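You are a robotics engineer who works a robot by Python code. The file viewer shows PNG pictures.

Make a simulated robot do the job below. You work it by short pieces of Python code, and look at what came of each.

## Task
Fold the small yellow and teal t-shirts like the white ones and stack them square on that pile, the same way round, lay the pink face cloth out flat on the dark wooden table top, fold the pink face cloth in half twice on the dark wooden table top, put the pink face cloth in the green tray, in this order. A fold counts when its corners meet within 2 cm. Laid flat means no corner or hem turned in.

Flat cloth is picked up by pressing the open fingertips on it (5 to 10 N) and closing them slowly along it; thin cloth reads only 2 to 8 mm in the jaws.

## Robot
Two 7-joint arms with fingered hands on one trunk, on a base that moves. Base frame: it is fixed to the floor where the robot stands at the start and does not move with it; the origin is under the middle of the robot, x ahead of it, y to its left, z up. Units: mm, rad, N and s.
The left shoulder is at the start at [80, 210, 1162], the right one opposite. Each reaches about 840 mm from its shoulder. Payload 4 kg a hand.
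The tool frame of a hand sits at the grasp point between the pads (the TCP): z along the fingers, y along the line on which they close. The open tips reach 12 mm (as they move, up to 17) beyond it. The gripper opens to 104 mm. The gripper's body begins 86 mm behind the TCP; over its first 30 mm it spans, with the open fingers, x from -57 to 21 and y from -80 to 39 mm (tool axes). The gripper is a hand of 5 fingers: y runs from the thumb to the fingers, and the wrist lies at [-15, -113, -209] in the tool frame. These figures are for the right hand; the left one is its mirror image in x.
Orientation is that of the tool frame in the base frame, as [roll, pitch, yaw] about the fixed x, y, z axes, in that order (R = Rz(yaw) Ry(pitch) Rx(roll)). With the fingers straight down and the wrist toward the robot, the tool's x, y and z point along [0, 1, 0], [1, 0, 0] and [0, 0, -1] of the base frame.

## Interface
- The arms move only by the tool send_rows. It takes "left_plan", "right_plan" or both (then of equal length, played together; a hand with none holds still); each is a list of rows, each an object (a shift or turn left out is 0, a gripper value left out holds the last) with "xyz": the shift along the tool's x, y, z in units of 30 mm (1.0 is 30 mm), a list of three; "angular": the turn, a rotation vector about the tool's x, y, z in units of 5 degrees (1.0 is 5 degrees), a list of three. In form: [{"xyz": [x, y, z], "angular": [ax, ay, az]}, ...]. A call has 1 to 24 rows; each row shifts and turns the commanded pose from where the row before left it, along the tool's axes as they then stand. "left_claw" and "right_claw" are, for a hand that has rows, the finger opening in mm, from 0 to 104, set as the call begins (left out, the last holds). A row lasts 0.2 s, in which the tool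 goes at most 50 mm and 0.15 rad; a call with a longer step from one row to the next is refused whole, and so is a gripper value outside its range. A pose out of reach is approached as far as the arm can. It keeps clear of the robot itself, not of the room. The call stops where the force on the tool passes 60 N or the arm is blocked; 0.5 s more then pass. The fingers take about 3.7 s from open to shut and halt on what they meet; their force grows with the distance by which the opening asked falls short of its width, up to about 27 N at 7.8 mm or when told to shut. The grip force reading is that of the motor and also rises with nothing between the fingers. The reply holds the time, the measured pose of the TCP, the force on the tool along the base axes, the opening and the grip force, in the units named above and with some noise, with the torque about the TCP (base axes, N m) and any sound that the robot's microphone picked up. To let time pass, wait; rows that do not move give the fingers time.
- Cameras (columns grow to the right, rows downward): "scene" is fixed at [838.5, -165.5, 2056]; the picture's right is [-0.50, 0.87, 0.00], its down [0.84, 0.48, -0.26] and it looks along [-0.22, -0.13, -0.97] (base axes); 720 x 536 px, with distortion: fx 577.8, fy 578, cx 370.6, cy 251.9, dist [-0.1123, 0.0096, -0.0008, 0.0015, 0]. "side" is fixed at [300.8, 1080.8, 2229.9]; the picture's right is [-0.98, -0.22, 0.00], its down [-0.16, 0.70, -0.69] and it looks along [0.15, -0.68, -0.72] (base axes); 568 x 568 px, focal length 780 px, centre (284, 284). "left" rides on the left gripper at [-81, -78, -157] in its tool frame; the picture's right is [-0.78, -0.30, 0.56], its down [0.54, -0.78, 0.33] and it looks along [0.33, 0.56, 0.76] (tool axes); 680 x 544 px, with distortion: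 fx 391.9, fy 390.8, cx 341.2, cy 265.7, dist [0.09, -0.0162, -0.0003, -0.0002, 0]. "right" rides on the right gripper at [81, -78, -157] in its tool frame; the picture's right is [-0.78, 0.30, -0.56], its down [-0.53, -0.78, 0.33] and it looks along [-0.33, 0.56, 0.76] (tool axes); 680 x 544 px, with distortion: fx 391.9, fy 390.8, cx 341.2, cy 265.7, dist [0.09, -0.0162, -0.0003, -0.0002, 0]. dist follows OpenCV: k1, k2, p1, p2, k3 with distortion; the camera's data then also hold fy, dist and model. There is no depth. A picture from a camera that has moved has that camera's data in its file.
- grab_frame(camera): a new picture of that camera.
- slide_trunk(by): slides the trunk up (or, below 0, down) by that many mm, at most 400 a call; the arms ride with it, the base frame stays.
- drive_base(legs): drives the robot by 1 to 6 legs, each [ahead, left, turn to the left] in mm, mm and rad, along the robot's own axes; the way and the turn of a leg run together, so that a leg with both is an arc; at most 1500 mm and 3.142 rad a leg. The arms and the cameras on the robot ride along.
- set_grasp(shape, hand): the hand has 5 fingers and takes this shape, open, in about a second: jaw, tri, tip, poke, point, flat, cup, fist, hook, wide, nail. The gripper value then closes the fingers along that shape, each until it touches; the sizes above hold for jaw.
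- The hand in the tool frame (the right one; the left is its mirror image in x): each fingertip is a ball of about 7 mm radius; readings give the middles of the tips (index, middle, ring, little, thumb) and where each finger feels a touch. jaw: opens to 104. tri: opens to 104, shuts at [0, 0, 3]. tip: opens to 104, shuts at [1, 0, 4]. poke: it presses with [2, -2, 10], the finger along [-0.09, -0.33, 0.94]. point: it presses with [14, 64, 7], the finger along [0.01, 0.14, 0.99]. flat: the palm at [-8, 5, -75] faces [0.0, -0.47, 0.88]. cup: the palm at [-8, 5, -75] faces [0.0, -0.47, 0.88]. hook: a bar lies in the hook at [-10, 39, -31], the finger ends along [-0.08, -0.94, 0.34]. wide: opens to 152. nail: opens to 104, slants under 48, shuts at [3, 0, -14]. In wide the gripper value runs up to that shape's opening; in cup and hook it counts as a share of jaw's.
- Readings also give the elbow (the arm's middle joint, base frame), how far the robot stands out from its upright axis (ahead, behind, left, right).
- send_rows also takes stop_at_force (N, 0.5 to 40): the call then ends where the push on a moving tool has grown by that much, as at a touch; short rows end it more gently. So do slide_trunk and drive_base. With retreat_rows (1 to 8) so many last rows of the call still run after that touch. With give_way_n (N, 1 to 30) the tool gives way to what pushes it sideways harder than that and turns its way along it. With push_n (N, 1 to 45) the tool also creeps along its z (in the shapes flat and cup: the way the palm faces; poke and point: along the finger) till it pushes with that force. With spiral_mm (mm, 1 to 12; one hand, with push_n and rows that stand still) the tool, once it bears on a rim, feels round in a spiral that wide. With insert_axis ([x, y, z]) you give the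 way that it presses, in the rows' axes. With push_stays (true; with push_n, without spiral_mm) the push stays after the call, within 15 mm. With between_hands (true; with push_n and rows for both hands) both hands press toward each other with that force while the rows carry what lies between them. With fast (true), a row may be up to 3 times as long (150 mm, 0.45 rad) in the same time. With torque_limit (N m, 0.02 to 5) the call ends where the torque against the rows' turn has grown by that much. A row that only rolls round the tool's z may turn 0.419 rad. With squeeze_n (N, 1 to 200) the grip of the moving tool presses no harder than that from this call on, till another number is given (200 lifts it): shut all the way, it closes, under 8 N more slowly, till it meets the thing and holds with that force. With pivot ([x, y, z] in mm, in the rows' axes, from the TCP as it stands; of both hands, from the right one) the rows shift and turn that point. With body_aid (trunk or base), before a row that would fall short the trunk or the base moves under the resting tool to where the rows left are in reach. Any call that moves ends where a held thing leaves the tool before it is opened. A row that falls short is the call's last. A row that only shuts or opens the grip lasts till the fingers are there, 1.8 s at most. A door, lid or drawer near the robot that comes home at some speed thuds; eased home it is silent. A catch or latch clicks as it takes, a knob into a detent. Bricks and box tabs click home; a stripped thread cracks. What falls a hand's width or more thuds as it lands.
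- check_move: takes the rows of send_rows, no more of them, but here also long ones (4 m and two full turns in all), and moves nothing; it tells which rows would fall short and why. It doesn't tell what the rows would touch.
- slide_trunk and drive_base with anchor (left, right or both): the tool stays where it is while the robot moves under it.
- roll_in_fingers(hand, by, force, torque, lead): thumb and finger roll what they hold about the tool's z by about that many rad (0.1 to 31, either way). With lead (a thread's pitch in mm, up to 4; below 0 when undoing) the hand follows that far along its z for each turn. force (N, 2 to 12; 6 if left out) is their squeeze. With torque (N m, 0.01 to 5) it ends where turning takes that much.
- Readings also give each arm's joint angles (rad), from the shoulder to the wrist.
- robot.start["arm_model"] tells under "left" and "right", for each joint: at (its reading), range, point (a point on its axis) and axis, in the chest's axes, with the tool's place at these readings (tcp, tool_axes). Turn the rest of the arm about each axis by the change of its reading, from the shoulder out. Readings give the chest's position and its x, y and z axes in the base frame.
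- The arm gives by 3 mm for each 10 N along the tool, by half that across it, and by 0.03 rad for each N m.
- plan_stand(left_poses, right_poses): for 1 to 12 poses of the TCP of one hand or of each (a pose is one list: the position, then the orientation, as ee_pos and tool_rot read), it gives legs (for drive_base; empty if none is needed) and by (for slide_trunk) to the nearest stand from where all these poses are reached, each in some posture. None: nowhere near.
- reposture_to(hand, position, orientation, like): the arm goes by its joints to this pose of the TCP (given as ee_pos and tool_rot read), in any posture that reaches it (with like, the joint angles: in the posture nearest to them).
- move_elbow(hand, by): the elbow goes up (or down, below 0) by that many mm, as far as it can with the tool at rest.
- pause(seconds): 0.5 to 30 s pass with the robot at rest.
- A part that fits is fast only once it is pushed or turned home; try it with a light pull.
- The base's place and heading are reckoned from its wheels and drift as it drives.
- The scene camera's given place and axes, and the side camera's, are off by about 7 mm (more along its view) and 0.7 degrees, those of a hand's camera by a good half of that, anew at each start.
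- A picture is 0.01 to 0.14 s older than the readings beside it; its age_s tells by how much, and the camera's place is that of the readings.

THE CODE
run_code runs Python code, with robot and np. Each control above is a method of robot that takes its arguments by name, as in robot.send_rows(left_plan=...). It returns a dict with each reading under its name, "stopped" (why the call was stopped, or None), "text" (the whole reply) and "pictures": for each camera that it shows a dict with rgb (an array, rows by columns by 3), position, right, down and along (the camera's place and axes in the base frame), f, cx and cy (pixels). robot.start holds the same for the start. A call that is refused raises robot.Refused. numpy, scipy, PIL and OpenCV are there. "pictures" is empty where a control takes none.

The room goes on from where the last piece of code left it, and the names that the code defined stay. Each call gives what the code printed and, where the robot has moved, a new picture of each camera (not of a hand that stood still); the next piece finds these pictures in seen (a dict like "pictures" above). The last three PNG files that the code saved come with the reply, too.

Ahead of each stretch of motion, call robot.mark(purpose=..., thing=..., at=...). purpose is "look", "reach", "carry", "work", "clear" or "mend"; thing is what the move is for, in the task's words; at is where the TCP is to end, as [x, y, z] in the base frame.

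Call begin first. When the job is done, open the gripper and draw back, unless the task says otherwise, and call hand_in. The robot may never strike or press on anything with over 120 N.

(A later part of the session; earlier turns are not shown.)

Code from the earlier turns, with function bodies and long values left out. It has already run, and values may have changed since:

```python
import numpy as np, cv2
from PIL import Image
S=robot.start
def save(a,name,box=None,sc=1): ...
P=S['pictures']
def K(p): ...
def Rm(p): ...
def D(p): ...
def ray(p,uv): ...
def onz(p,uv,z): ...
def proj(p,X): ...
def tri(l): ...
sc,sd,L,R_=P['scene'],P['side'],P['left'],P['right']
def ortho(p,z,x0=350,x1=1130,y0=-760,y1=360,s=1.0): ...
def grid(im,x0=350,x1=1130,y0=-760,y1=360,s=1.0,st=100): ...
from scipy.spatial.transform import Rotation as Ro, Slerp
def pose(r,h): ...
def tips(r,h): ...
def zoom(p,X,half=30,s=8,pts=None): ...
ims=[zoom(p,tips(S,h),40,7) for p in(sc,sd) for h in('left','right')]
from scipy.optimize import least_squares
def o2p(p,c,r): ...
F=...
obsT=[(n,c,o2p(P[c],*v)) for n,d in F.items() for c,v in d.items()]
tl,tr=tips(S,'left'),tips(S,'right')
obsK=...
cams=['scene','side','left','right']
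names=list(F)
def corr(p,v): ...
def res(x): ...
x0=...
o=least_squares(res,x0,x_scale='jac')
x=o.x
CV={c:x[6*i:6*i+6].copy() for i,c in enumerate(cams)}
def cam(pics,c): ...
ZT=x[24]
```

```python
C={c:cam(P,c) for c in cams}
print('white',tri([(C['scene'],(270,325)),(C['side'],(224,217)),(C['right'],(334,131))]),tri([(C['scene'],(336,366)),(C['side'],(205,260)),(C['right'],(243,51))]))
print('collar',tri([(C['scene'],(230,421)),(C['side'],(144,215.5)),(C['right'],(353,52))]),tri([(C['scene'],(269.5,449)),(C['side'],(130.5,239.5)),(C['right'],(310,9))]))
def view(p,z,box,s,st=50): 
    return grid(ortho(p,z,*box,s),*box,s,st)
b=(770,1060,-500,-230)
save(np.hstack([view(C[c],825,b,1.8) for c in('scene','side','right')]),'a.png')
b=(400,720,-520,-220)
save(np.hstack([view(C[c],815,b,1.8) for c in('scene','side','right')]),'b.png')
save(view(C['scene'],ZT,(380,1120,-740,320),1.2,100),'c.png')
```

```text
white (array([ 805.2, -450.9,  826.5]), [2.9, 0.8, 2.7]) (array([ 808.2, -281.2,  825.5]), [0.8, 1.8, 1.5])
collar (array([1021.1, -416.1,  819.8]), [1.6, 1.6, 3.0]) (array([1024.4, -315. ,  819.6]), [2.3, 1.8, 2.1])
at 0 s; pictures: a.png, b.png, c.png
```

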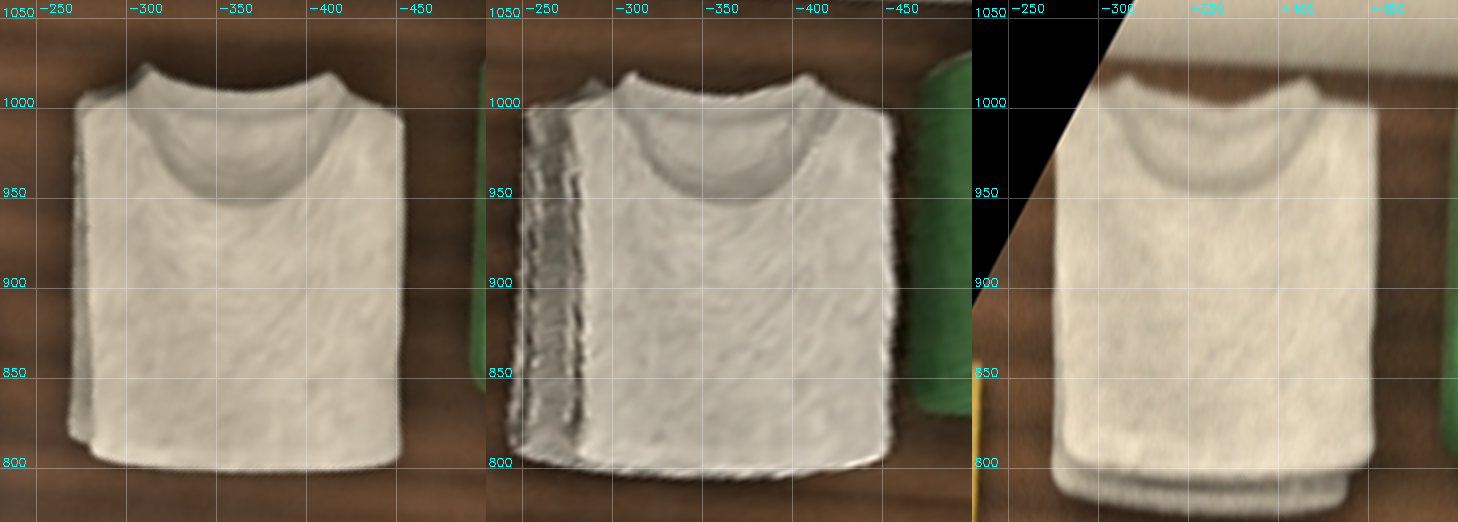

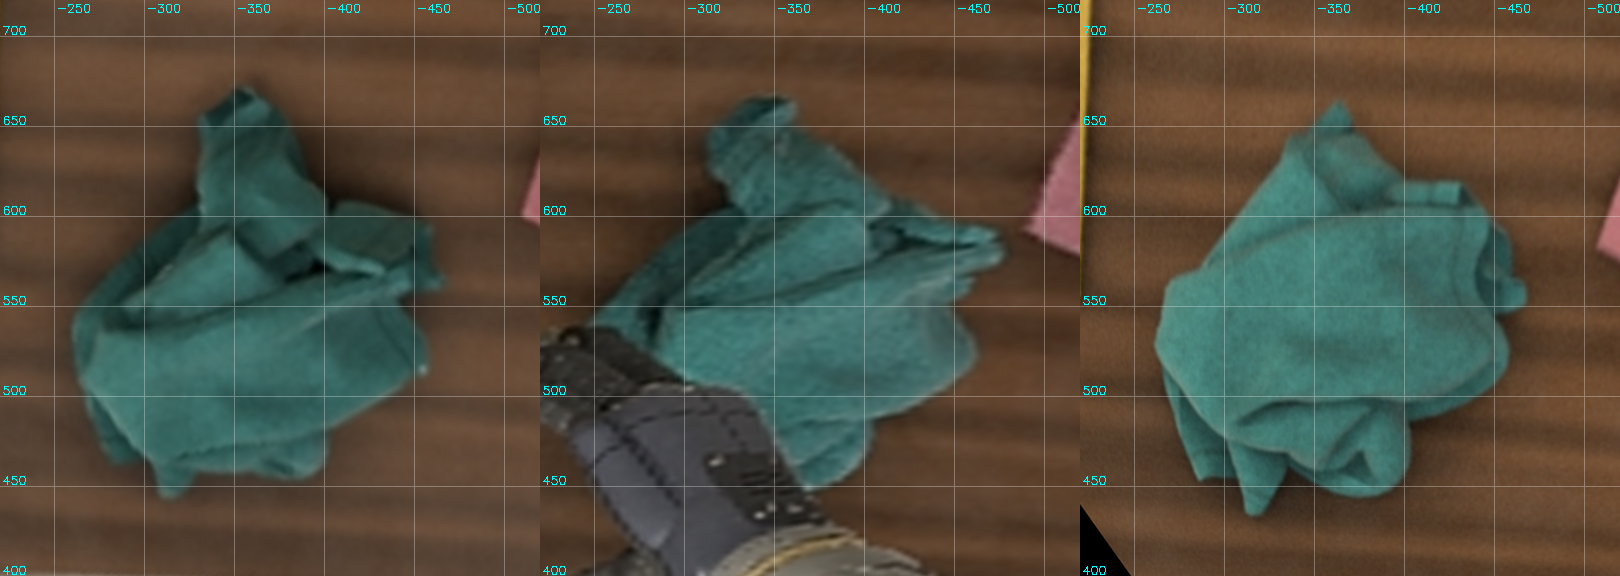

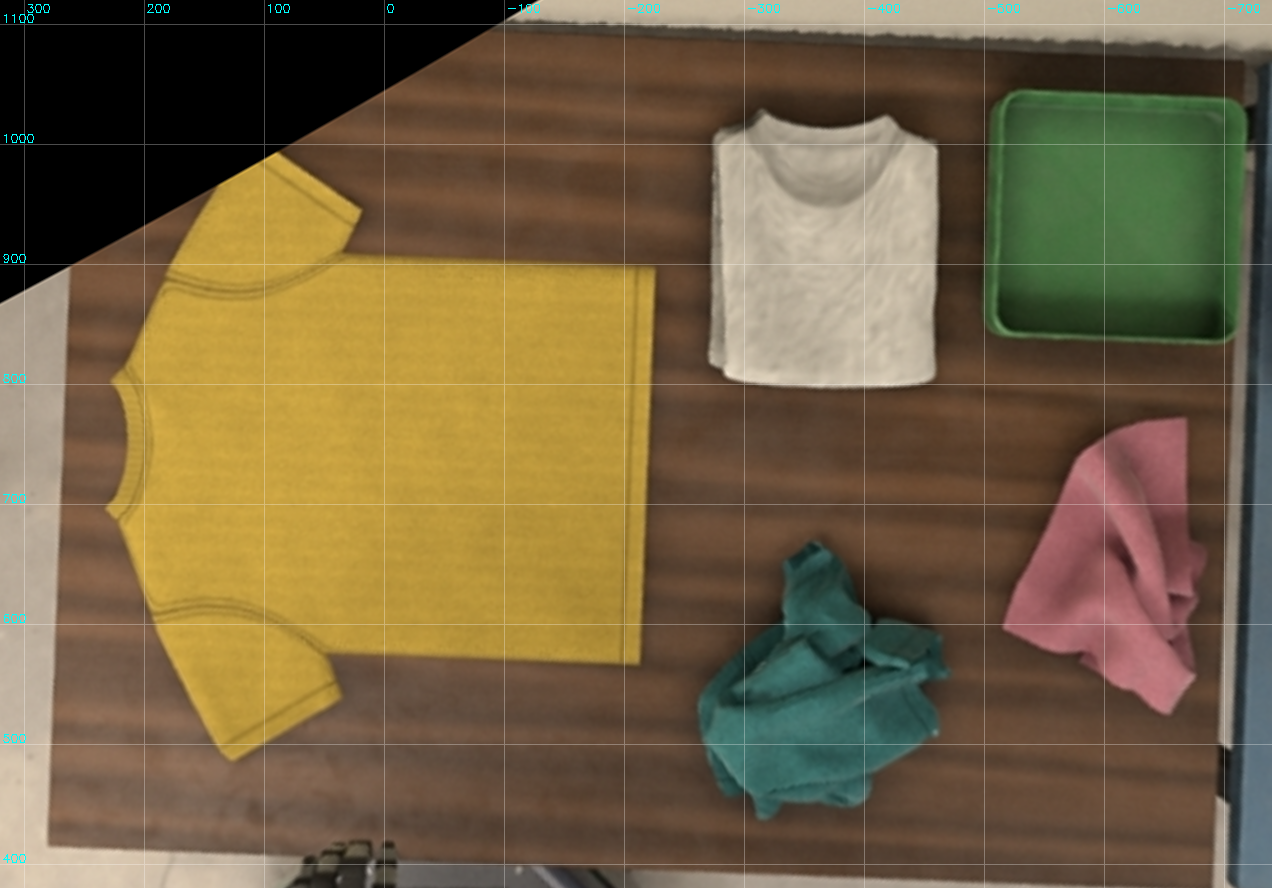

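```python
AM=S['arm_model']
def fk(h,q):
    m=AM[h]; R=np.eye(3); t=np.zeros(3); pts=[];axs=[]
    for i in range(7):
        a=np.array(m['axis'][i]);a=a/np.linalg.norm(a);p=np.array(m['point'][i])
        pts.append(R@p+t);axs.append(R@a)
        th=q[i]-m['at'][i];Kx=np.array([[0,-a[2],a[1]],[a[2],0,-a[0]],[-a[1],a[0],0]])
        Ri=np.eye(3)+np.sin(th)*Kx+(1-np.cos(th))*Kx@Kx
        t=t+R@(p-Ri@p);R=R@Ri
    return R@np.array(m['tcp'])+t,R@np.array(m['tool_axes']).T,np.array(pts),np.array(axs)
def Rz(d): return Ro.from_euler('z',d,degrees=True).as_matrix()
R0=np.array([[0,1,0],[1,0,0],[0,0,-1.]]).T
def ori(yaw=0,tilt=0,roll=0):
    # yaw: heading of tool y; tilt>0: fingers point forward (toward tool y); roll>0: fingers point to the left of the heading
    return Rz(yaw)@Ro.from_euler('y',-tilt,degrees=True).as_matrix()@Ro.from_euler('x',roll,degrees=True).as_matrix()@R0
def ik(h,p,R,base,q0,it=60):
    # base=(x,y,heading deg,chest z)
    B=Rz(base[2]); pc=B.T@(np.array(p,float)-[base[0],base[1],base[3]]); Rc=B.T@R
    rg=np.array(AM[h]['range']); q=np.clip(np.array(q0,float),rg[:,0]+.02,rg[:,1]-.02); mid=rg.mean(1);hw=(rg[:,1]-rg[:,0])/2
    for k in range(it):
        t,Rr,pts,axs=fk(h,q); e=np.r_[(pc-t)/300,Ro.from_matrix(Rc@Rr.T).as_rotvec()]
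        J=np.vstack([np.cross(axs,t-pts).T/300,axs.T]); u=(q-mid)/hw
        g=-(u**7)/hw*.15*(k<it-10)
        w=np.where(np.abs(u)>.975,.02,1.);W=np.diag(w)
        Jp=W@J.T@np.linalg.inv(J@W@J.T+.002*np.eye(6))
        dq=Jp@e+(np.eye(7)-Jp@J)@g; dq*=min(1,.3/np.abs(dq).max())
        q=np.clip(q+dq,rg[:,0]+.01,rg[:,1]-.01)
    t,Rr,pts,_=fk(h,q)
    err=np.linalg.norm(pc-t)+300*Ro.from_matrix(Rc@Rr.T).magnitude()
    return q,err,np.minimum(q-rg[:,0],rg[:,1]-q).min(),B@pts[3]+[base[0],base[1],base[3]]
last=S
def test(h,poses,base,q0=None,verbose=True):
    q=np.array(last[h+'_joint angles']) if q0 is None else q0; out=[]
    for p,R in poses:
        q,e,m,el=ik(h,p,R,base,q); out.append((e,m))
        if verbose: print(h[0],np.round(p),'err %.0f margin %.2f'%(e,m),q.round(2),el.round(0))
    return out
zt=805
Lp=[([510,120,zt],ori(0)),([650,120,950],ori(0)),([800,115,zt],ori(0)),([980,105,zt],ori(0)),([830,110,950],ori(0)),([680,115,zt],ori(0,20))]
Rp=[([590,-195,zt],ori(0)),([650,-195,880],ori(0)),([720,-200,zt],ori(0)),([875,-205,zt],ori(0)),([815,-200,880],ori(0)),([750,-200,zt],ori(0,20))]
for base in [(200,-40,0,1162),(230,-40,0,1250),(270,-40,0,1300)]:
    print(base); test('left',Lp,base); test('right',Rp,base)
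```

```text
(200, -40, 0, 1162)
l [510 120 805] err 0 margin 0.21 [-0.99 -0.56  0.46  2.36 -0.15 -1.32  0.66] [175. 313. 917.]
l [650 120 950] err 0 margin 0.24 [-0.98  0.81  1.02  2.11 -0.6  -1.77 -0.49] [381. -11. 947.]
l [800 115 805] err 0 margin 0.86 [-0.75  0.78  1.1   1.38 -0.47 -1.15 -0.38] [416.  18. 944.]
l [980 105 805] err 21 margin 0.01 [-0.1   1.31  0.93  0.04 -1.   -0.67  0.12] [ 562.  128. 1074.]
l [830 110 950] err 0 margin 0.68 [-0.71  1.22  1.12  1.36 -0.82 -1.33 -0.48] [ 478.  -23. 1052.]
l [680 115 805] err 0 margin 0.30 [-1.57  0.8   2.04  1.95  0.04 -0.77 -0.93] [261. -49. 959.]
r [ 590 -195  805] err 0 margin 0.42 [ 1.14 -0.38 -1.1   2.15 -0.23 -1.31 -0.2 ] [ 211. -146.  888.]
r [ 650 -195  880] err 16 margin 0.01 [ 1.86 -1.   -1.57  2.07 -0.63 -1.35 -0.73] [ 330.   -0. 1000.]
r [ 720 -200  805] err 127 margin 0.01 [ 1.86 -0.63 -1.73  1.75 -0.39 -1.26 -0.44] [309. -76. 918.]
r [ 875 -205  805] err 437 margin 0.01 [ 1.86 -0.86 -1.81  1.41 -0.51 -1.12 -0.59] [323. -28. 963.]
r [ 815 -200  880] err 297 margin 0.01 [ 1.86 -1.14 -1.66  1.62 -0.75 -1.14 -0.74] [ 336.   19. 1036.]
r [ 750 -200  805] err 0 margin 0.01 [ 1.86 -0.48 -1.61  1.74 -0.1  -0.81 -0.46] [ 298. -111.  896.]
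(230, -40, 0, 1250)
l [510 120 805] err 0 margin 0.43 [-0.92 -0.72  0.22  2.13 -0.36 -0.99  0.93] [ 177.  339. 1037.]
l [650 120 950] err 0 margin 0.40 [-1.09  0.21  1.    2.16 -0.2  -1.61 -0.04] [317. 119. 954.]
l [800 115 805] err 0 margin 1.02 [-0.77  0.51  1.    1.33 -0.29 -0.98 -0.23] [395.  65. 983.]
l [980 105 805] err 21 margin 0.01 [-0.1   1.16  0.92  0.04 -1.01 -0.52  0.15] [ 575.  128. 1120.]
l [830 110 950] err 0 margin 0.79 [-0.81  0.99  1.22  1.46 -0.65 -1.22 -0.49] [ 465.  -20. 1080.]
l [680 115 805] err 0 margin 0.21 [-1.54  0.88  2.35  1.77  0.52 -0.66 -1.52] [ 302.  -68. 1069.]
r [ 590 -195  805] err 0 margin 0.50 [ 1.07 -0.66 -0.74  1.99 -0.12 -0.9  -0.52] [ 204.  -84. 1021.]
r [ 650 -195  880] err 0 margin 0.54 [ 1.33 -0.31 -1.29  2.03 -0.21 -1.29 -0.16] [ 267. -160.  966.]
r [ 720 -200  805] err 0 margin 0.02 [ 1.84 -0.44 -1.57  1.63 -0.23 -1.01 -0.35] [ 324. -120.  979.]
r [ 875 -205  805] err 361 margin 0.01 [ 1.86 -0.83 -1.49  1.3  -0.48 -0.88 -0.72] [ 352.  -28. 1050.]
r [ 815 -200  880] err 244 margin 0.01 [ 1.86 -0.96 -1.48  1.57 -0.59 -1.06 -0.74] [ 359.   -6. 1079.]
r [ 750 -200  805] err 0 margin 0.34 [ 1.53 -0.39 -1.24  1.59  0.08 -0.53 -0.55] [ 284. -128.  976.]
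(270, -40, 0, 1300)
l [510 120 805] err 0 margin 0.36 [-0.96 -0.8   0.08  1.99 -0.6  -0.87  1.24] [ 217.  359. 1104.]
l [650 120 950] err 0 margin 0.37 [-1.17 -0.26  0.85  2.19 -0.04 -1.42  0.39] [ 300.  249. 1013.]
l [800 115 805] err 0 margin 0.92 [-0.95  0.35  1.14  1.34 -0.22 -0.86 -0.18] [ 390.   83. 1016.]
l [980 105 805] err 0 margin 0.13 [-0.17  1.01  0.9   0.17 -0.87 -0.48  0.06] [ 590.  113. 1131.]
l [830 110 950] err 0 margin 0.79 [-0.9   0.72  1.17  1.56 -0.45 -1.22 -0.38] [ 453.   11. 1069.]
l [680 115 805] err 0 margin 0.04 [-1.82  0.74  2.53  1.67  0.81 -0.53 -1.59] [ 284.  -34. 1090.]
r [ 590 -195  805] err 0 margin 0.37 [ 1.07 -0.78 -0.53  1.9   0.1  -0.71 -0.83] [ 232.  -57. 1099.]
r [ 650 -195  880] err 0 margin 0.55 [ 1.16 -0.6  -0.89  2.02 -0.18 -1.02 -0.46] [ 263.  -89. 1060.]
r [ 720 -200  805] err 0 margin 0.61 [ 1.26 -0.23 -1.16  1.61 -0.13 -0.88 -0.13] [ 308. -182. 1010.]
r [ 875 -205  805] err 0 margin 0.99 [ 0.51  0.66 -1.17  1.02  0.27 -0.79  0.59] [ 495. -352. 1060.]
r [ 815 -200  880] err 0 margin 0.90 [ 0.75  0.54 -1.23  1.49  0.19 -1.11  0.55] [ 445. -363. 1040.]
r [ 750 -200  805] err 0 margin 0.36 [ 1.39  0.53 -2.21  1.52 -0.63 -0.68  1.42] [ 361. -412. 1049.]
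at 0 s; pictures: none, as the robot has not moved
```

```python
def mk(p,pts,box,s):
    im=np.array(Image.fromarray(p['rgb']).crop(box).resize(((box[2]-box[0])*s,(box[3]-box[1])*s),Image.BICUBIC))
    for X in pts:
        u=proj(p,X)[0]; c=(int((u[0]-box[0]+.5)*s),int((u[1]-box[1]+.5)*s)); cv2.circle(im,c,3,(255,0,0),-1); cv2.putText(im,str(X),c,0,.35,(255,255,0),1)
    return im
g=lambda a:(255*(a/255.)**.6).astype(np.uint8)
pts=[[x,0,z] for x in(0,130) for z in(800,900,1000,1100)]+[[270,0,200],[0,270,200],[200,200,200],[270,0,0]]
save(g(mk(C['side'],pts,(250,120,568,568),3)),'a.png')
save(g(mk(C['scene'],pts,(420,0,720,340),3)),'b.png')
print('leg',tri([(C['side'],(283,492)),(C['left'],(300,500))]), onz(C['side'],(283,492),740),onz(C['side'],(283,567),400))
print('leg foot in left cam',onz(C['left'],(470,440),0),'right cam',onz(C['right'],(190,420),0),onz(C['right'],(218,435),0))
for uv in [(446,452),(388,487),(378,560),(515,466)]: print(onz(C['side'],uv,200).round(),onz(C['side'],uv,250).round())
for uv in [(496,150),(463,207),(548,138),(600,268),(622,213)]: print(onz(C['scene'],uv,200).round(),onz(C['scene'],uv,250).round())
```

```text
leg (array([447.1, 264.3, 725.5]), [28.8, 28.8]) [474.41088755 269.59299754 740.        ] [469.36093368 279.6312153  400.        ]
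leg foot in left cam [477.84124316 244.96847515   0.        ] right cam [ 445.1673591  -650.82371332    0.        ] [ 438.87762773 -744.265161      0.        ]
[  92. -263.  200.] [  97. -230.  250.]
[ 245. -108.  200.] [247. -79. 250.]
[243. 116. 200.] [244. 139. 250.]
[-111. -262.  200.] [-101. -229.  250.]
[-125. -235.  200.] [ -99. -233.  250.]
[ 122. -238.  200.] [ 141. -236.  250.]
[-261.  -95.  200.] [-232.  -97.  250.]
[ 81. 262. 200.] [101. 250. 250.]
[-137.  250.  200.] [-110.  239.  250.]
at 0 s; pictures: a.png, b.png
```

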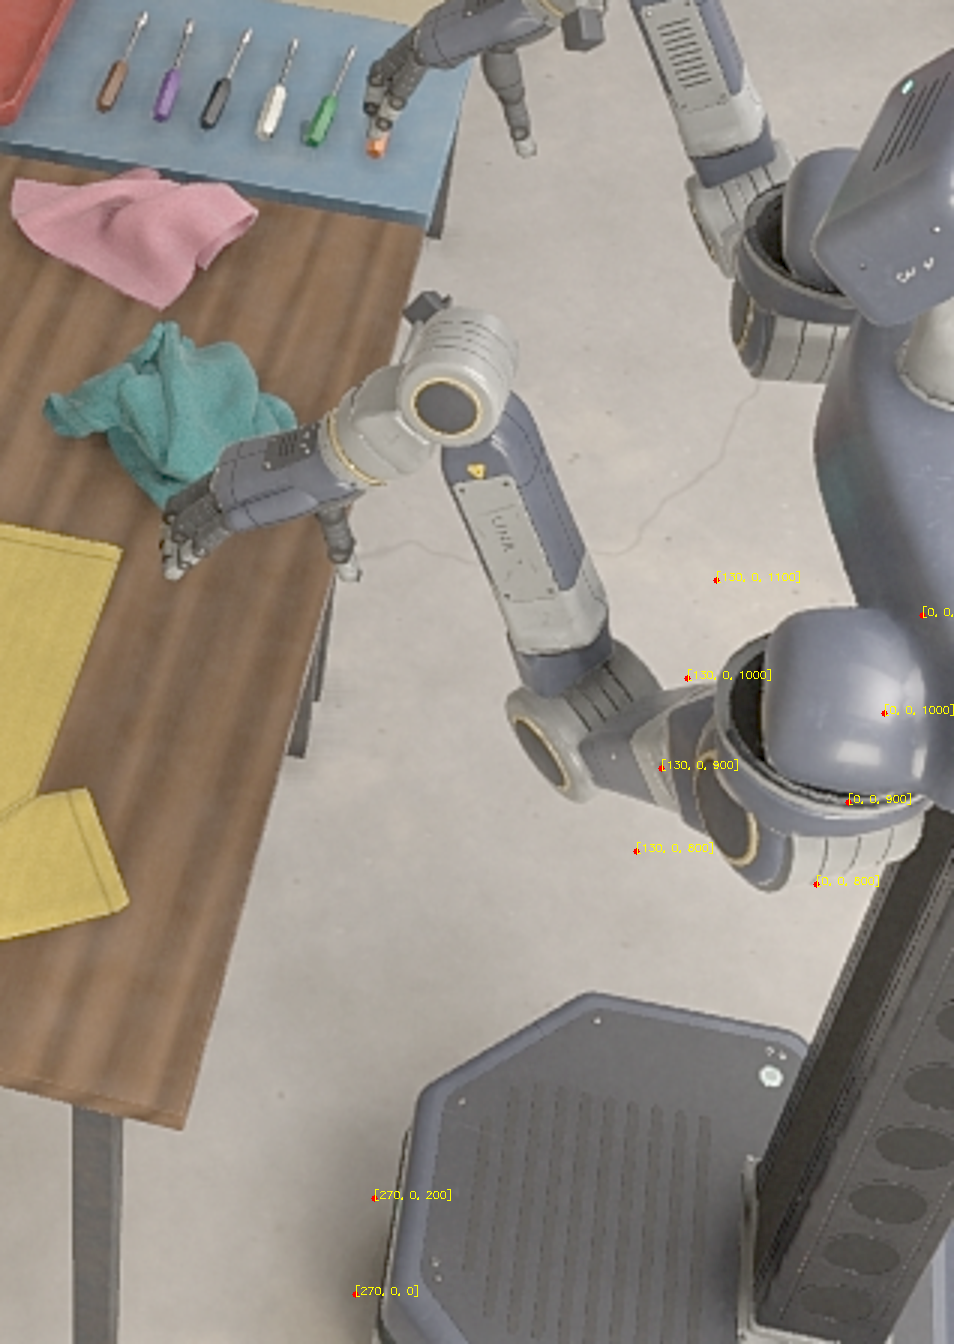

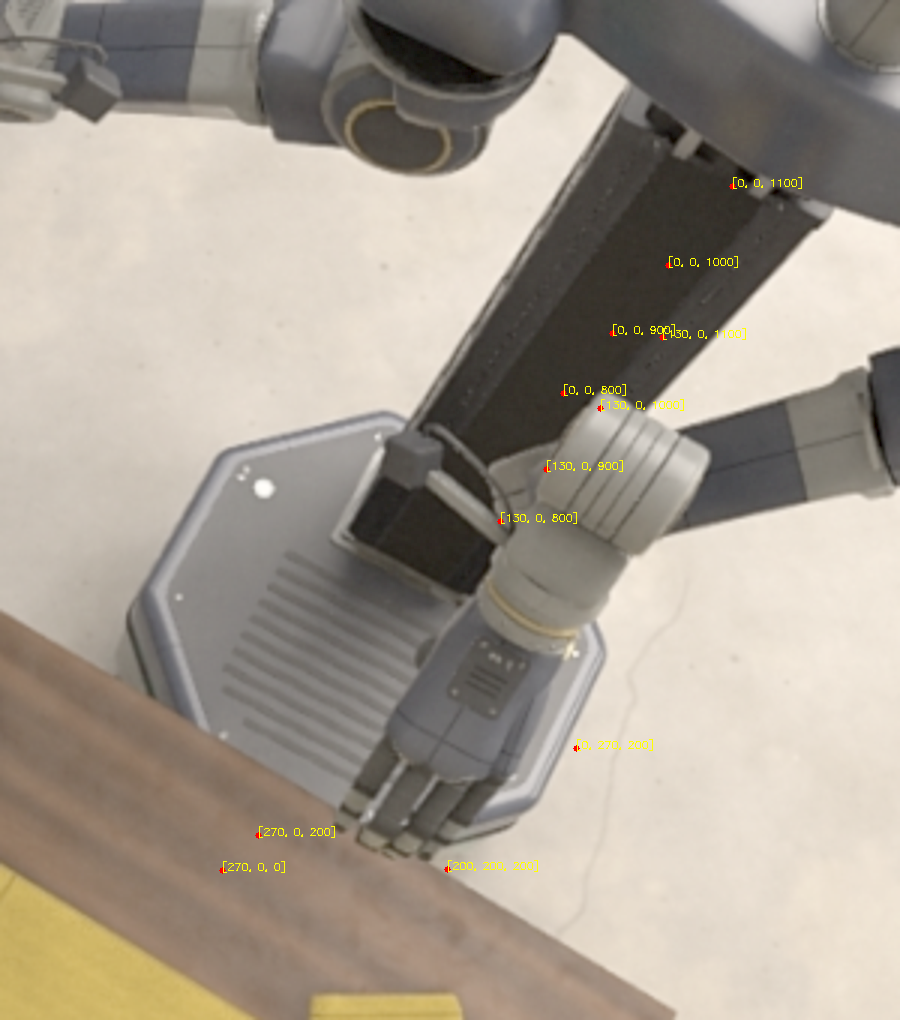

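```python
from scipy.interpolate import PchipInterpolator
from scipy.spatial.transform import RotationSpline
def rep(r,hs=('left','right')):
    global last; last=r
    print('t',r['time_s'],'stopped',r['stopped'],'base',r['robot x, y, heading'],'chest',r['chest position'][2])
    for h in hs:
        print(' ',h[0],r[h+'_ee_pos'],np.degrees(r[h+'_tool_rot']).round(0),'F',r[h+'_contact_force'],'gap',r[h+'_finger_gap'],'gf',r[h+'_finger_force'],'el',r[h+'_elbow'])
    extra=[l for l in r['text'].split('\n') if not any(l.startswith(k) for k in('time_s','left_ee','left_tool','left_contact','left_ft','left_finger_g','left_finger_f','left_shape','left_fingertips','left_joint','left_elbow','right_ee','right_tool','right_contact','right_ft','right_finger_g','right_finger_f','right_shape','right_fingertips','right_joint','right_elbow','trunk tr','robot x','stands out','chest '))]
    if extra: print('  >>',' | '.join(extra)[:700])
    return r
def dense(start,wps,n,ease=True):
    ps=np.array([start[0]]+[w[0] for w in wps],float); Rs=Ro.from_matrix([start[1]]+[w[1] for w in wps])
    d=np.maximum(np.linalg.norm(np.diff(ps,axis=0),axis=1),300*(Rs[:-1].inv()*Rs[1:]).magnitude())+1e-3
    s=np.r_[0,np.cumsum(d)]/d.sum(); t=np.arange(1,n+1)/n
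    if ease: t=.5*t+.5*(1-np.cos(np.pi*t))/2
    t=np.clip(t,0,1)
    pp=PchipInterpolator(s,ps)(t); rr=Slerp(s,Rs)(np.clip(t,0,s[-1])).as_matrix()
    return list(zip(pp,rr))
def torows(start,poses):
    p,R=start; rows=[]
    for p2,R2 in poses:
        rows.append({'xyz':(R.T@(np.array(p2)-p)/30).tolist(),'angular':(np.degrees(Ro.from_matrix(R.T@R2).as_rotvec())/5).tolist()}); p,R=np.array(p2,float),R2
    return rows
def plan(L=None,R=None,v=35,n=None,ease=True,raw=False):
    W={h:w for h,w in(('left',L),('right',R)) if w is not None}; st={h:pose(last,h) for h in W}
    W={h:[(np.array(a,float),st[h][1] if b is None else b) for a,b in w] for h,w in W.items()}
    if raw: return {h+'_plan':torows(st[h],W[h]) for h in W}
    if n is None:
        n=2
        while True:
            Dn={h:torows(st[h],dense(st[h],W[h],n,ease)) for h in W}
            if all(np.linalg.norm(r['xyz'])*30<=v and np.linalg.norm(r['angular'])*5<=8.2 for h in W for r in Dn[h]): break
            n+=1
    return {h+'_plan':torows(st[h],dense(st[h],W[h],n,ease)) for h in W}
def chk(pl):
    n=len(list(pl.values())[0]); r=robot.check_move(**{k:v[:24] for k,v in pl.items()}); print('check',n,'rows:',r['text'][:600]); return r
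def run(pl,lc=None,rc=None,**kw):
    n=len(list(pl.values())[0]); k=int(np.ceil(n/24)); cuts=np.linspace(0,n,k+1).round().astype(int)
    if lc is not None: kw['left_claw']=lc
    if rc is not None: kw['right_claw']=rc
    for a,b in zip(cuts[:-1],cuts[1:]):
        r=robot.send_rows(**{key:v[a:b] for key,v in pl.items()},**kw); rep(r,[key[:-5] for key in pl])
        if r['stopped']: break
    return r
def go(L=None,R=None,v=35,n=None,ease=True,raw=False,**kw): return run(plan(L,R,v,n,ease,raw),**kw)
robot.mark(purpose='reach',thing='yellow t-shirt',at=[590,-190,830])
rep(robot.slide_trunk(by=110))
rep(robot.drive_base(legs=[[260,-60,0]]))
```

```text
t 1.9 stopped None base [-0.7, 2.3, -0.001] chest 1271.4
  l [427.3, -27.3, 1128.7] [-180.   -0.   90.] F [-0.2, 0.8, -1.2] gap 103.8 gf 0.0 el [185.0, 16.0, 1067.0]
  r [356.3, -442.9, 1198.6] [-180.   -0.   90.] F [0.8, 0.5, -1.5] gap 103.8 gf 0.1 el [107.0, -480.0, 1141.0]
t 4.5 stopped None base [260.9, -58.7, 0.007] chest 1271.4
  l [688.7, -84.0, 1129.4] [-180.   -0.   90.] F [-0.1, 0.9, 0.6] gap 103.8 gf 0.0 el [447.0, -42.0, 1068.0]
  r [619.5, -500.1, 1198.5] [-180.   -0.   90.] F [1.0, 2.2, -1.2] gap 103.8 gf 0.0 el [371.0, -538.0, 1141.0]
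at 5 s; pictures: scene, right, left, side
```

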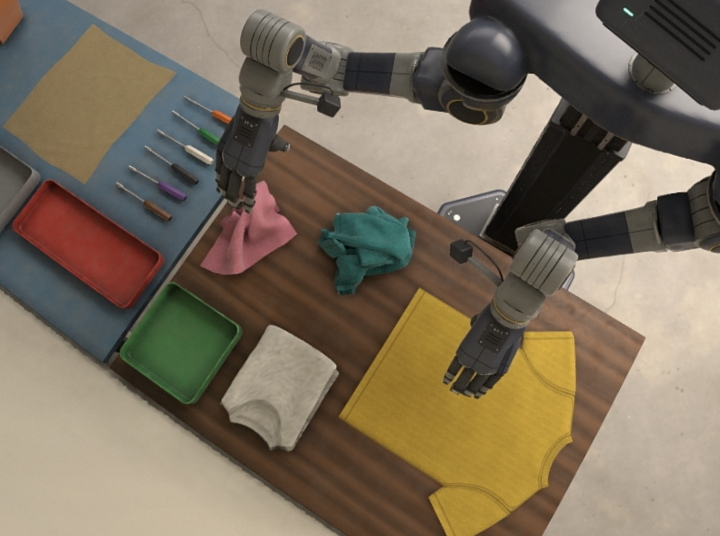

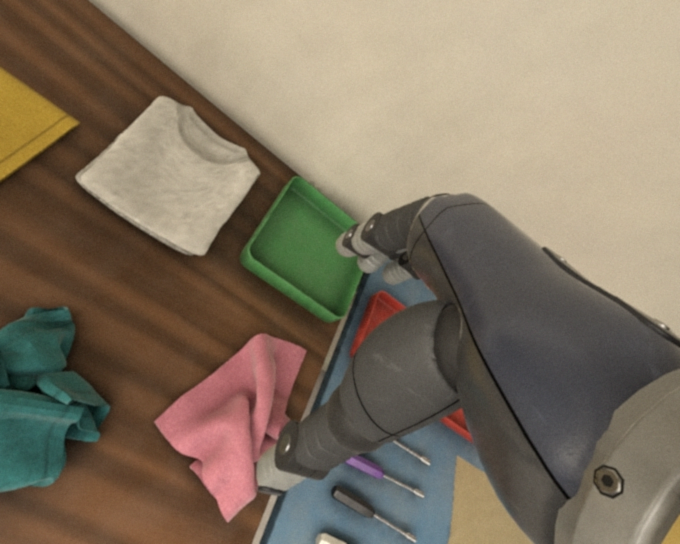

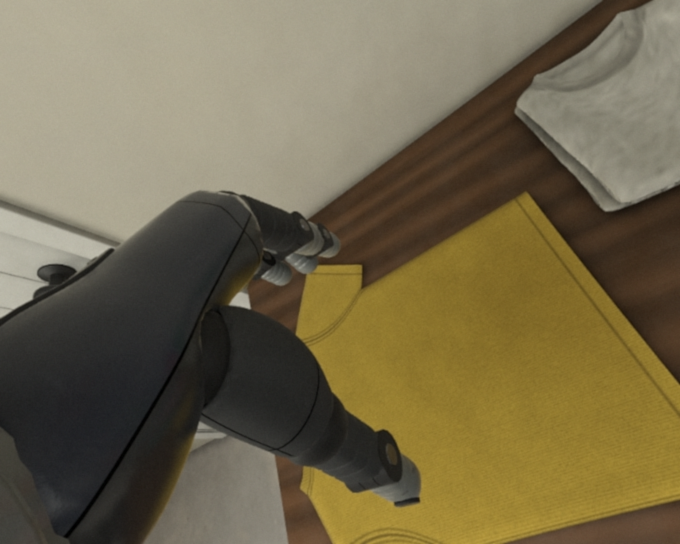

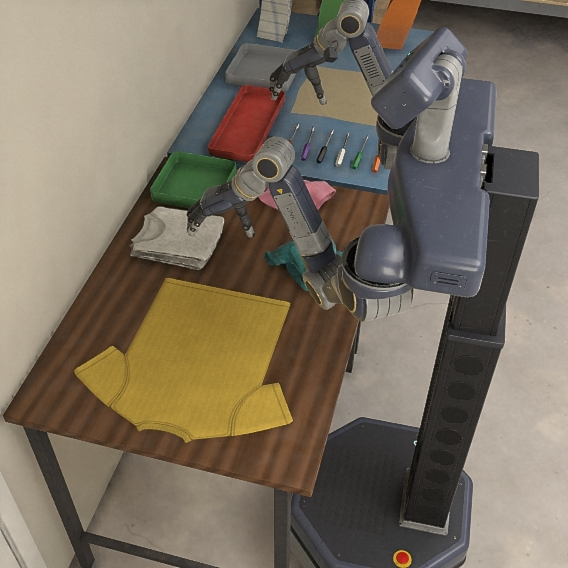

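```python
robot.mark(purpose='reach',thing='yellow t-shirt, near sleeve and hem corner',at=[597,-190,830])
pl=plan(L=[([560,90,930],ori(-9)),([523.5,118,830],ori(-12))],R=[([600,-230,940],ori(-2)),([597.5,-190,830],ori(-2))],v=40)
chk(pl)
```

```text
check 16 rows: every row is in reach
left fingertips at the last pose, as now bent (base frame): [[578.0, 101.0, 827.0], [583.0, 118.0, 826.0], [587.0, 134.0, 830.0], [587.0, 149.0, 849.0], [465.0, 131.0, 828.0]]
right fingertips at the last pose, as now bent (base frame): [[655.0, -185.0, 828.0], [655.0, -202.0, 827.0], [655.0, -219.0, 831.0], [652.0, -234.0, 850.0], [538.0, -187.0, 829.0]]
at 5 s; pictures: scene, side
```

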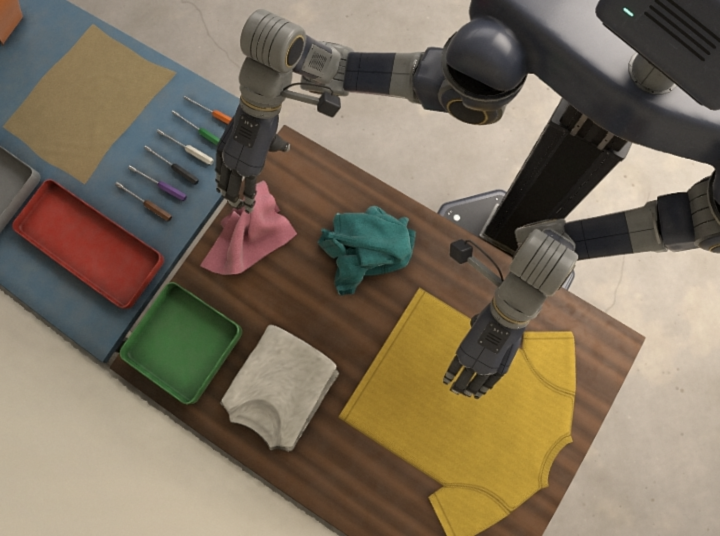

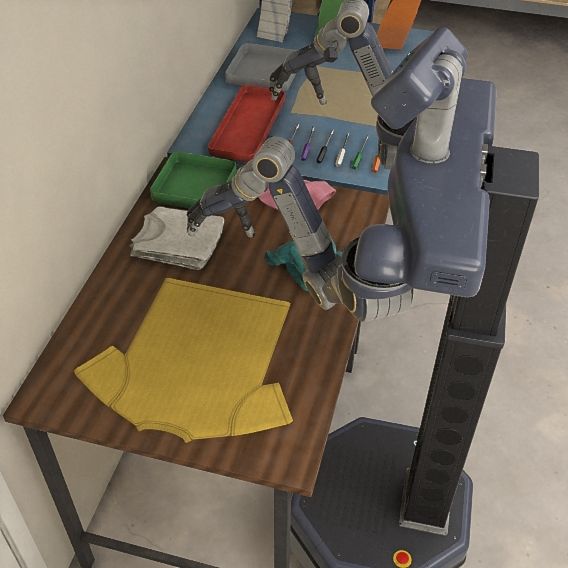

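```python
P1=dict(seen)
r=run(pl,lc=36,rc=36)
print(r['left_fingertips'],r['right_fingertips'])
def overlay(p,z,box,s,r=None,extra=[]):
    im=view(p,z,box,s)
    pts=list(extra)
    if r is not None:
        for h in('left','right'): pts+=list(tips(r,h)[[0,1,4]])
    for X in pts: cv2.circle(im,(int((box[3]-X[1])*s),int((box[1]-X[0])*s)),4,(255,0,0),-1)
    return im
pics=r['pictures']
ref=[[486,127],[540,35],[567,-214],[576,46]]
save(np.hstack([overlay(cam(pics,'left'),ZT,(440,660,-20,200),3,r,ref),overlay(cam(pics,'right'),ZT,(500,720,-260,-40),3,r,ref)]),'a.png')
```

```text
t 8.7 stopped None base [260.8, -58.7, 0.007] chest 1271.2
  l [523.0, 119.4, 829.8] [180.   0.  78.] F [0.8, 1.0, -0.3] gap 37.2 gf 0.0 el [190.0, 348.0, 1101.0]
  r [597.3, -188.6, 831.2] [180.   0.  88.] F [-0.1, 1.9, -0.6] gap 37.2 gf 0.1 el [350.0, -469.0, 1047.0]
  >> left joints allow a turn about the tool's z of: [0.524, -1.745] | right joints allow a turn about the tool's z of: [2.443, -1.222]
[[-6.3, 25.3, 3.9], [10.7, 25.5, 3.3], [26.7, 25.9, 0.0], [42.6, 28.2, -11.7], [-0.5, -26.3, 3.5]] [[6.0, 25.0, 4.2], [-11.3, 25.0, 4.0], [-27.0, 26.3, -0.8], [-41.8, 28.3, -12.1], [0.2, -25.4, 2.6]]
Traceback (most recent call last):
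  File "code11", line 14, in <module>
    save(np.hstack([overlay(cam(pics,'left'),ZT,(440,660,-20,200),3,r,ref),overlay(cam(pics,'right'),ZT,(500,720,-260,-40),3,r,ref)]),'a.png')
                            ~~~^^^^^^^^^^^^^
  File "code5", line 36, in cam
    def cam(pics,c): return corr(pics[c],CV[c])
                                 ~~~~^^^
KeyError: 'left'
at 9 s; pictures: scene, right, left, side
```

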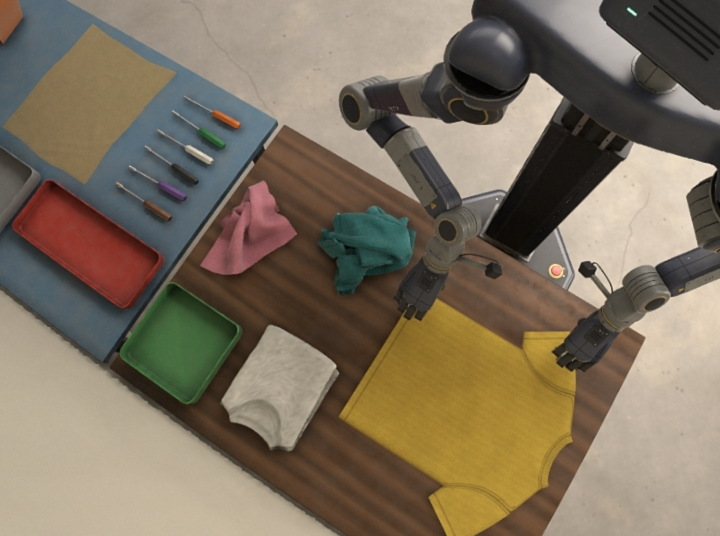

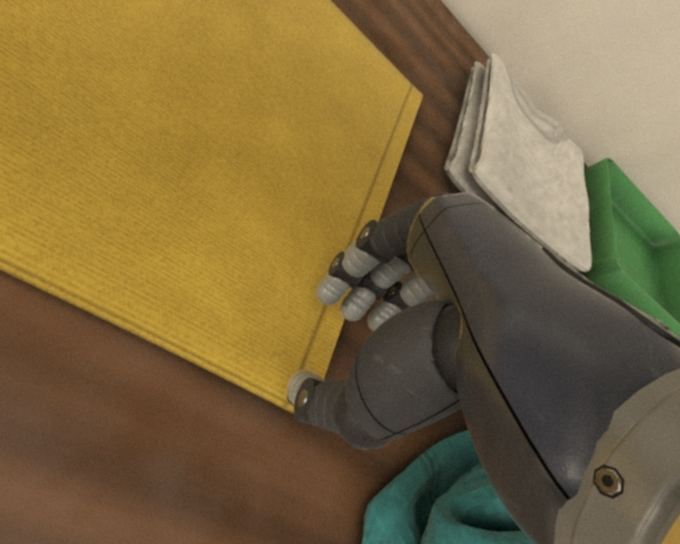

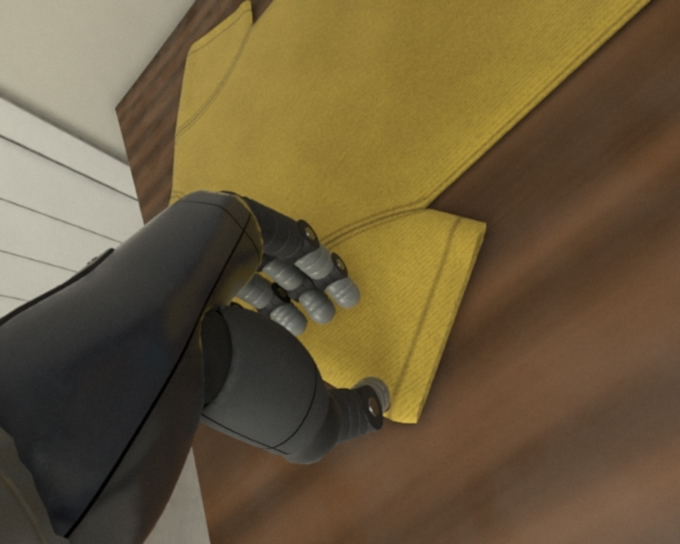

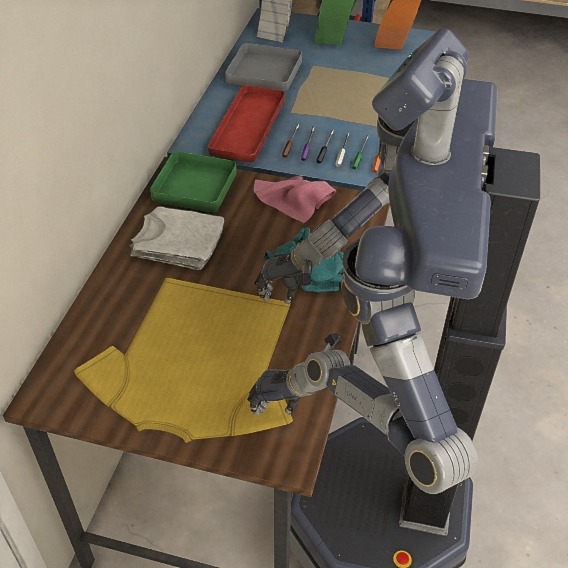

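```python
print(list(r['pictures']),list(seen))
pics=seen
save(np.hstack([overlay(cam(pics,'left'),ZT,(440,660,-20,200),3,r,ref),overlay(cam(pics,'right'),ZT,(500,720,-260,-40),3,r,ref)]),'a.png')
```

```text
[] ['scene', 'right', 'left', 'side']
at 9 s; pictures: a.png
```

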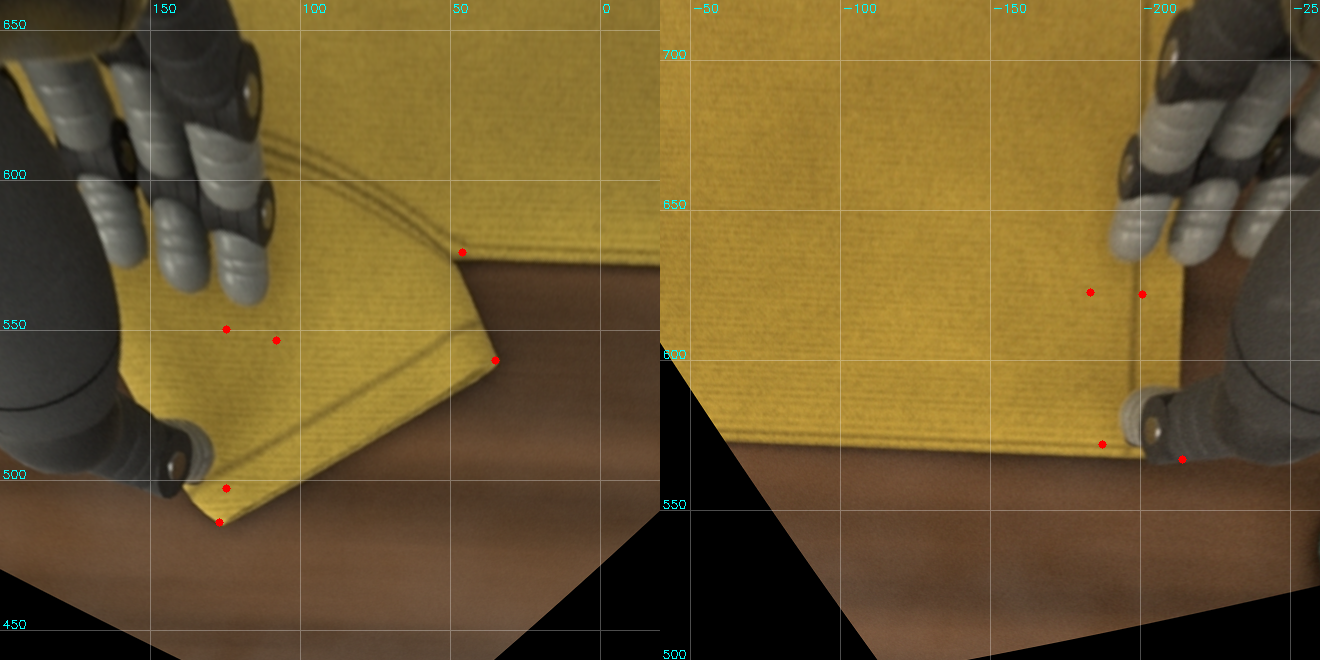

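```python
def still(n,hs=('left','right'),d=(0,0,0)): return {h+'_plan':[{'xyz':[x/30 for x in d]} for _ in range(n)] for h in hs}
go(L=[([524,118.5,811],None)],R=[([599.5,-189,811],None)],n=3)
r=run(still(5),push_n=7)
print(r['left_fingertips'],r['right_fingertips'])
```

```text
t 9.8 stopped None base [260.9, -58.7, 0.007] chest 1271.7
  l [523.9, 118.0, 811.4] [180.   0.  78.] F [0.0, 1.7, -0.4] gap 37.2 gf 0.0 el [193.0, 345.0, 1095.0]
  r [598.7, -189.1, 811.2] [180.   0.  88.] F [1.5, 0.2, 1.1] gap 37.2 gf 0.2 el [350.0, -468.0, 1046.0]
  >> left joints allow a turn about the tool's z of: [0.524, -1.92] | right joints allow a turn about the tool's z of: [2.269, -1.222]
t 11.3 stopped None base [260.8, -58.7, 0.007] chest 1271.9
  l [524.5, 117.8, 803.0] [180.   0.  78.] F [-1.9, 1.3, 7.8] gap 34.8 gf 0.0 el [193.0, 342.0, 1092.0]
  r [599.4, -189.4, 802.9] [180.   0.  88.] F [0.3, -0.2, 7.9] gap 36.6 gf 0.0 el [350.0, -467.0, 1046.0]
  >> left_mean force: [-0.76, 1.31, 3.31] | right_mean force: [1.53, 0.09, 2.77] | left joints allow a turn about the tool's z of: [0.698, -1.92] | right joints allow a turn about the tool's z of: [2.269, -1.222]
[[-5.9, 23.3, 4.1], [10.7, 25.5, 3.3], [26.7, 25.9, 0.0], [42.6, 28.2, -11.7], [-0.5, -26.3, 3.5]] [[6.0, 25.0, 4.2], [-12.1, 25.0, 3.5], [-27.0, 26.3, -0.8], [-41.8, 28.3, -12.1], [0.2, -25.4, 2.6]]
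at 11 s; pictures: scene, right, left, side
```

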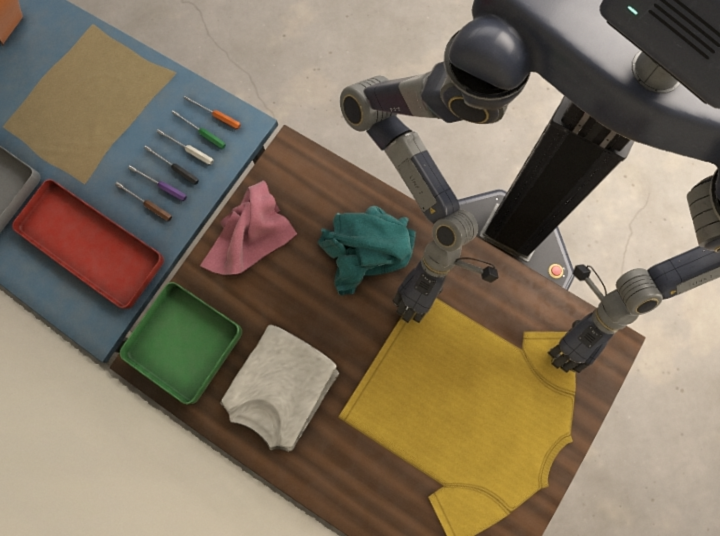

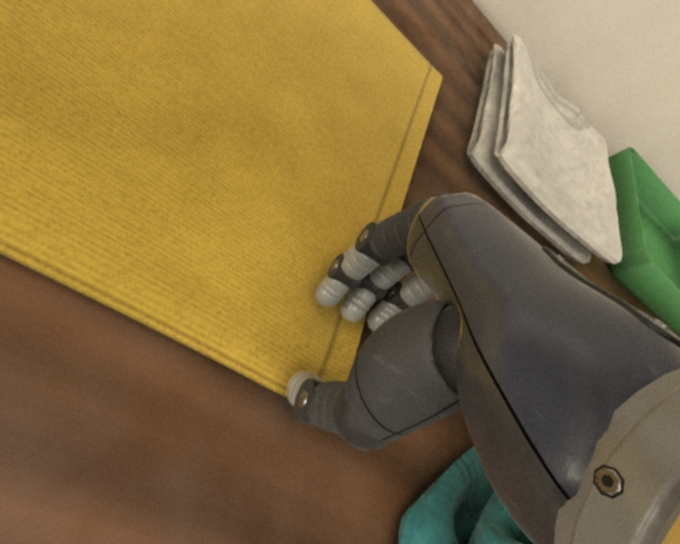

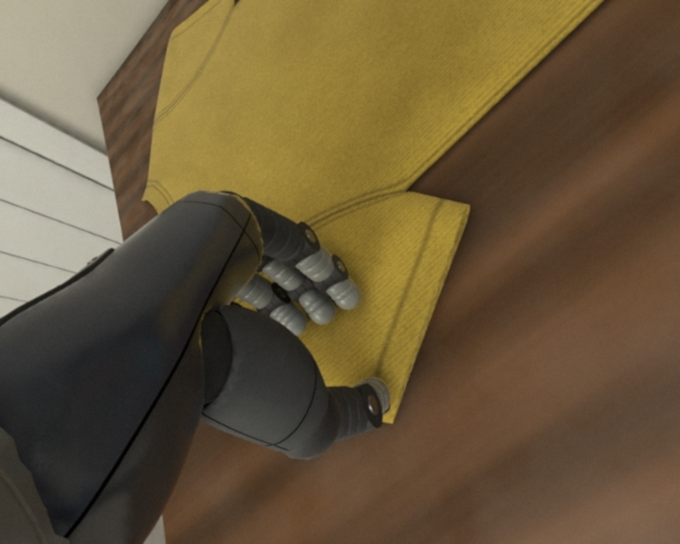

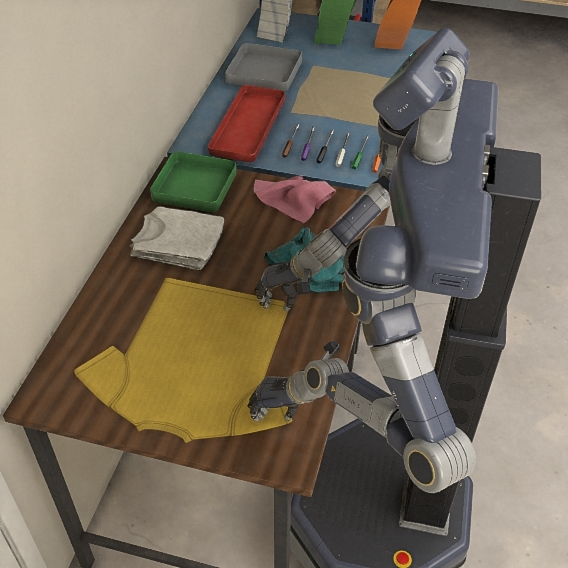

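```python
pl={h+'_plan':[{'xyz':[0,2.4/30,0]}]*6+[{'xyz':[0,0,0]}]*3 for h in('left','right')}
r=run(pl,lc=0,rc=0,push_n=7)
print(r['left_fingertips'],r['right_fingertips'])
```

```text
t 13.7 stopped None base [260.8, -58.7, 0.007] chest 1271.7
  l [537.6, 113.1, 802.7] [180.   0.  78.] F [-1.7, 0.9, 5.5] gap 0.0 gf 27.4 el [204.0, 340.0, 1081.0]
  r [612.8, -189.6, 803.1] [180.   0.  88.] F [0.2, 0.9, 5.7] gap 0.0 gf 27.4 el [354.0, -462.0, 1042.0]
  >> left_mean force: [-1.77, 0.92, 6.13] | right_mean force: [-0.62, 2.08, 7.03] | left joints allow a turn about the tool's z of: [0.698, -1.92] | right joints allow a turn about the tool's z of: [2.269, -1.222]
[[-6.8, 1.4, 4.4], [12.9, 0.6, 4.0], [27.7, -0.3, 0.6], [41.3, 2.4, -12.1], [1.5, -7.9, 3.2]] [[6.3, 3.3, 3.4], [-9.7, 1.2, 4.1], [-28.2, -0.7, 0.6], [-42.2, 2.2, -12.7], [-0.1, -9.4, 2.8]]
at 14 s; pictures: scene, right, left, side
```

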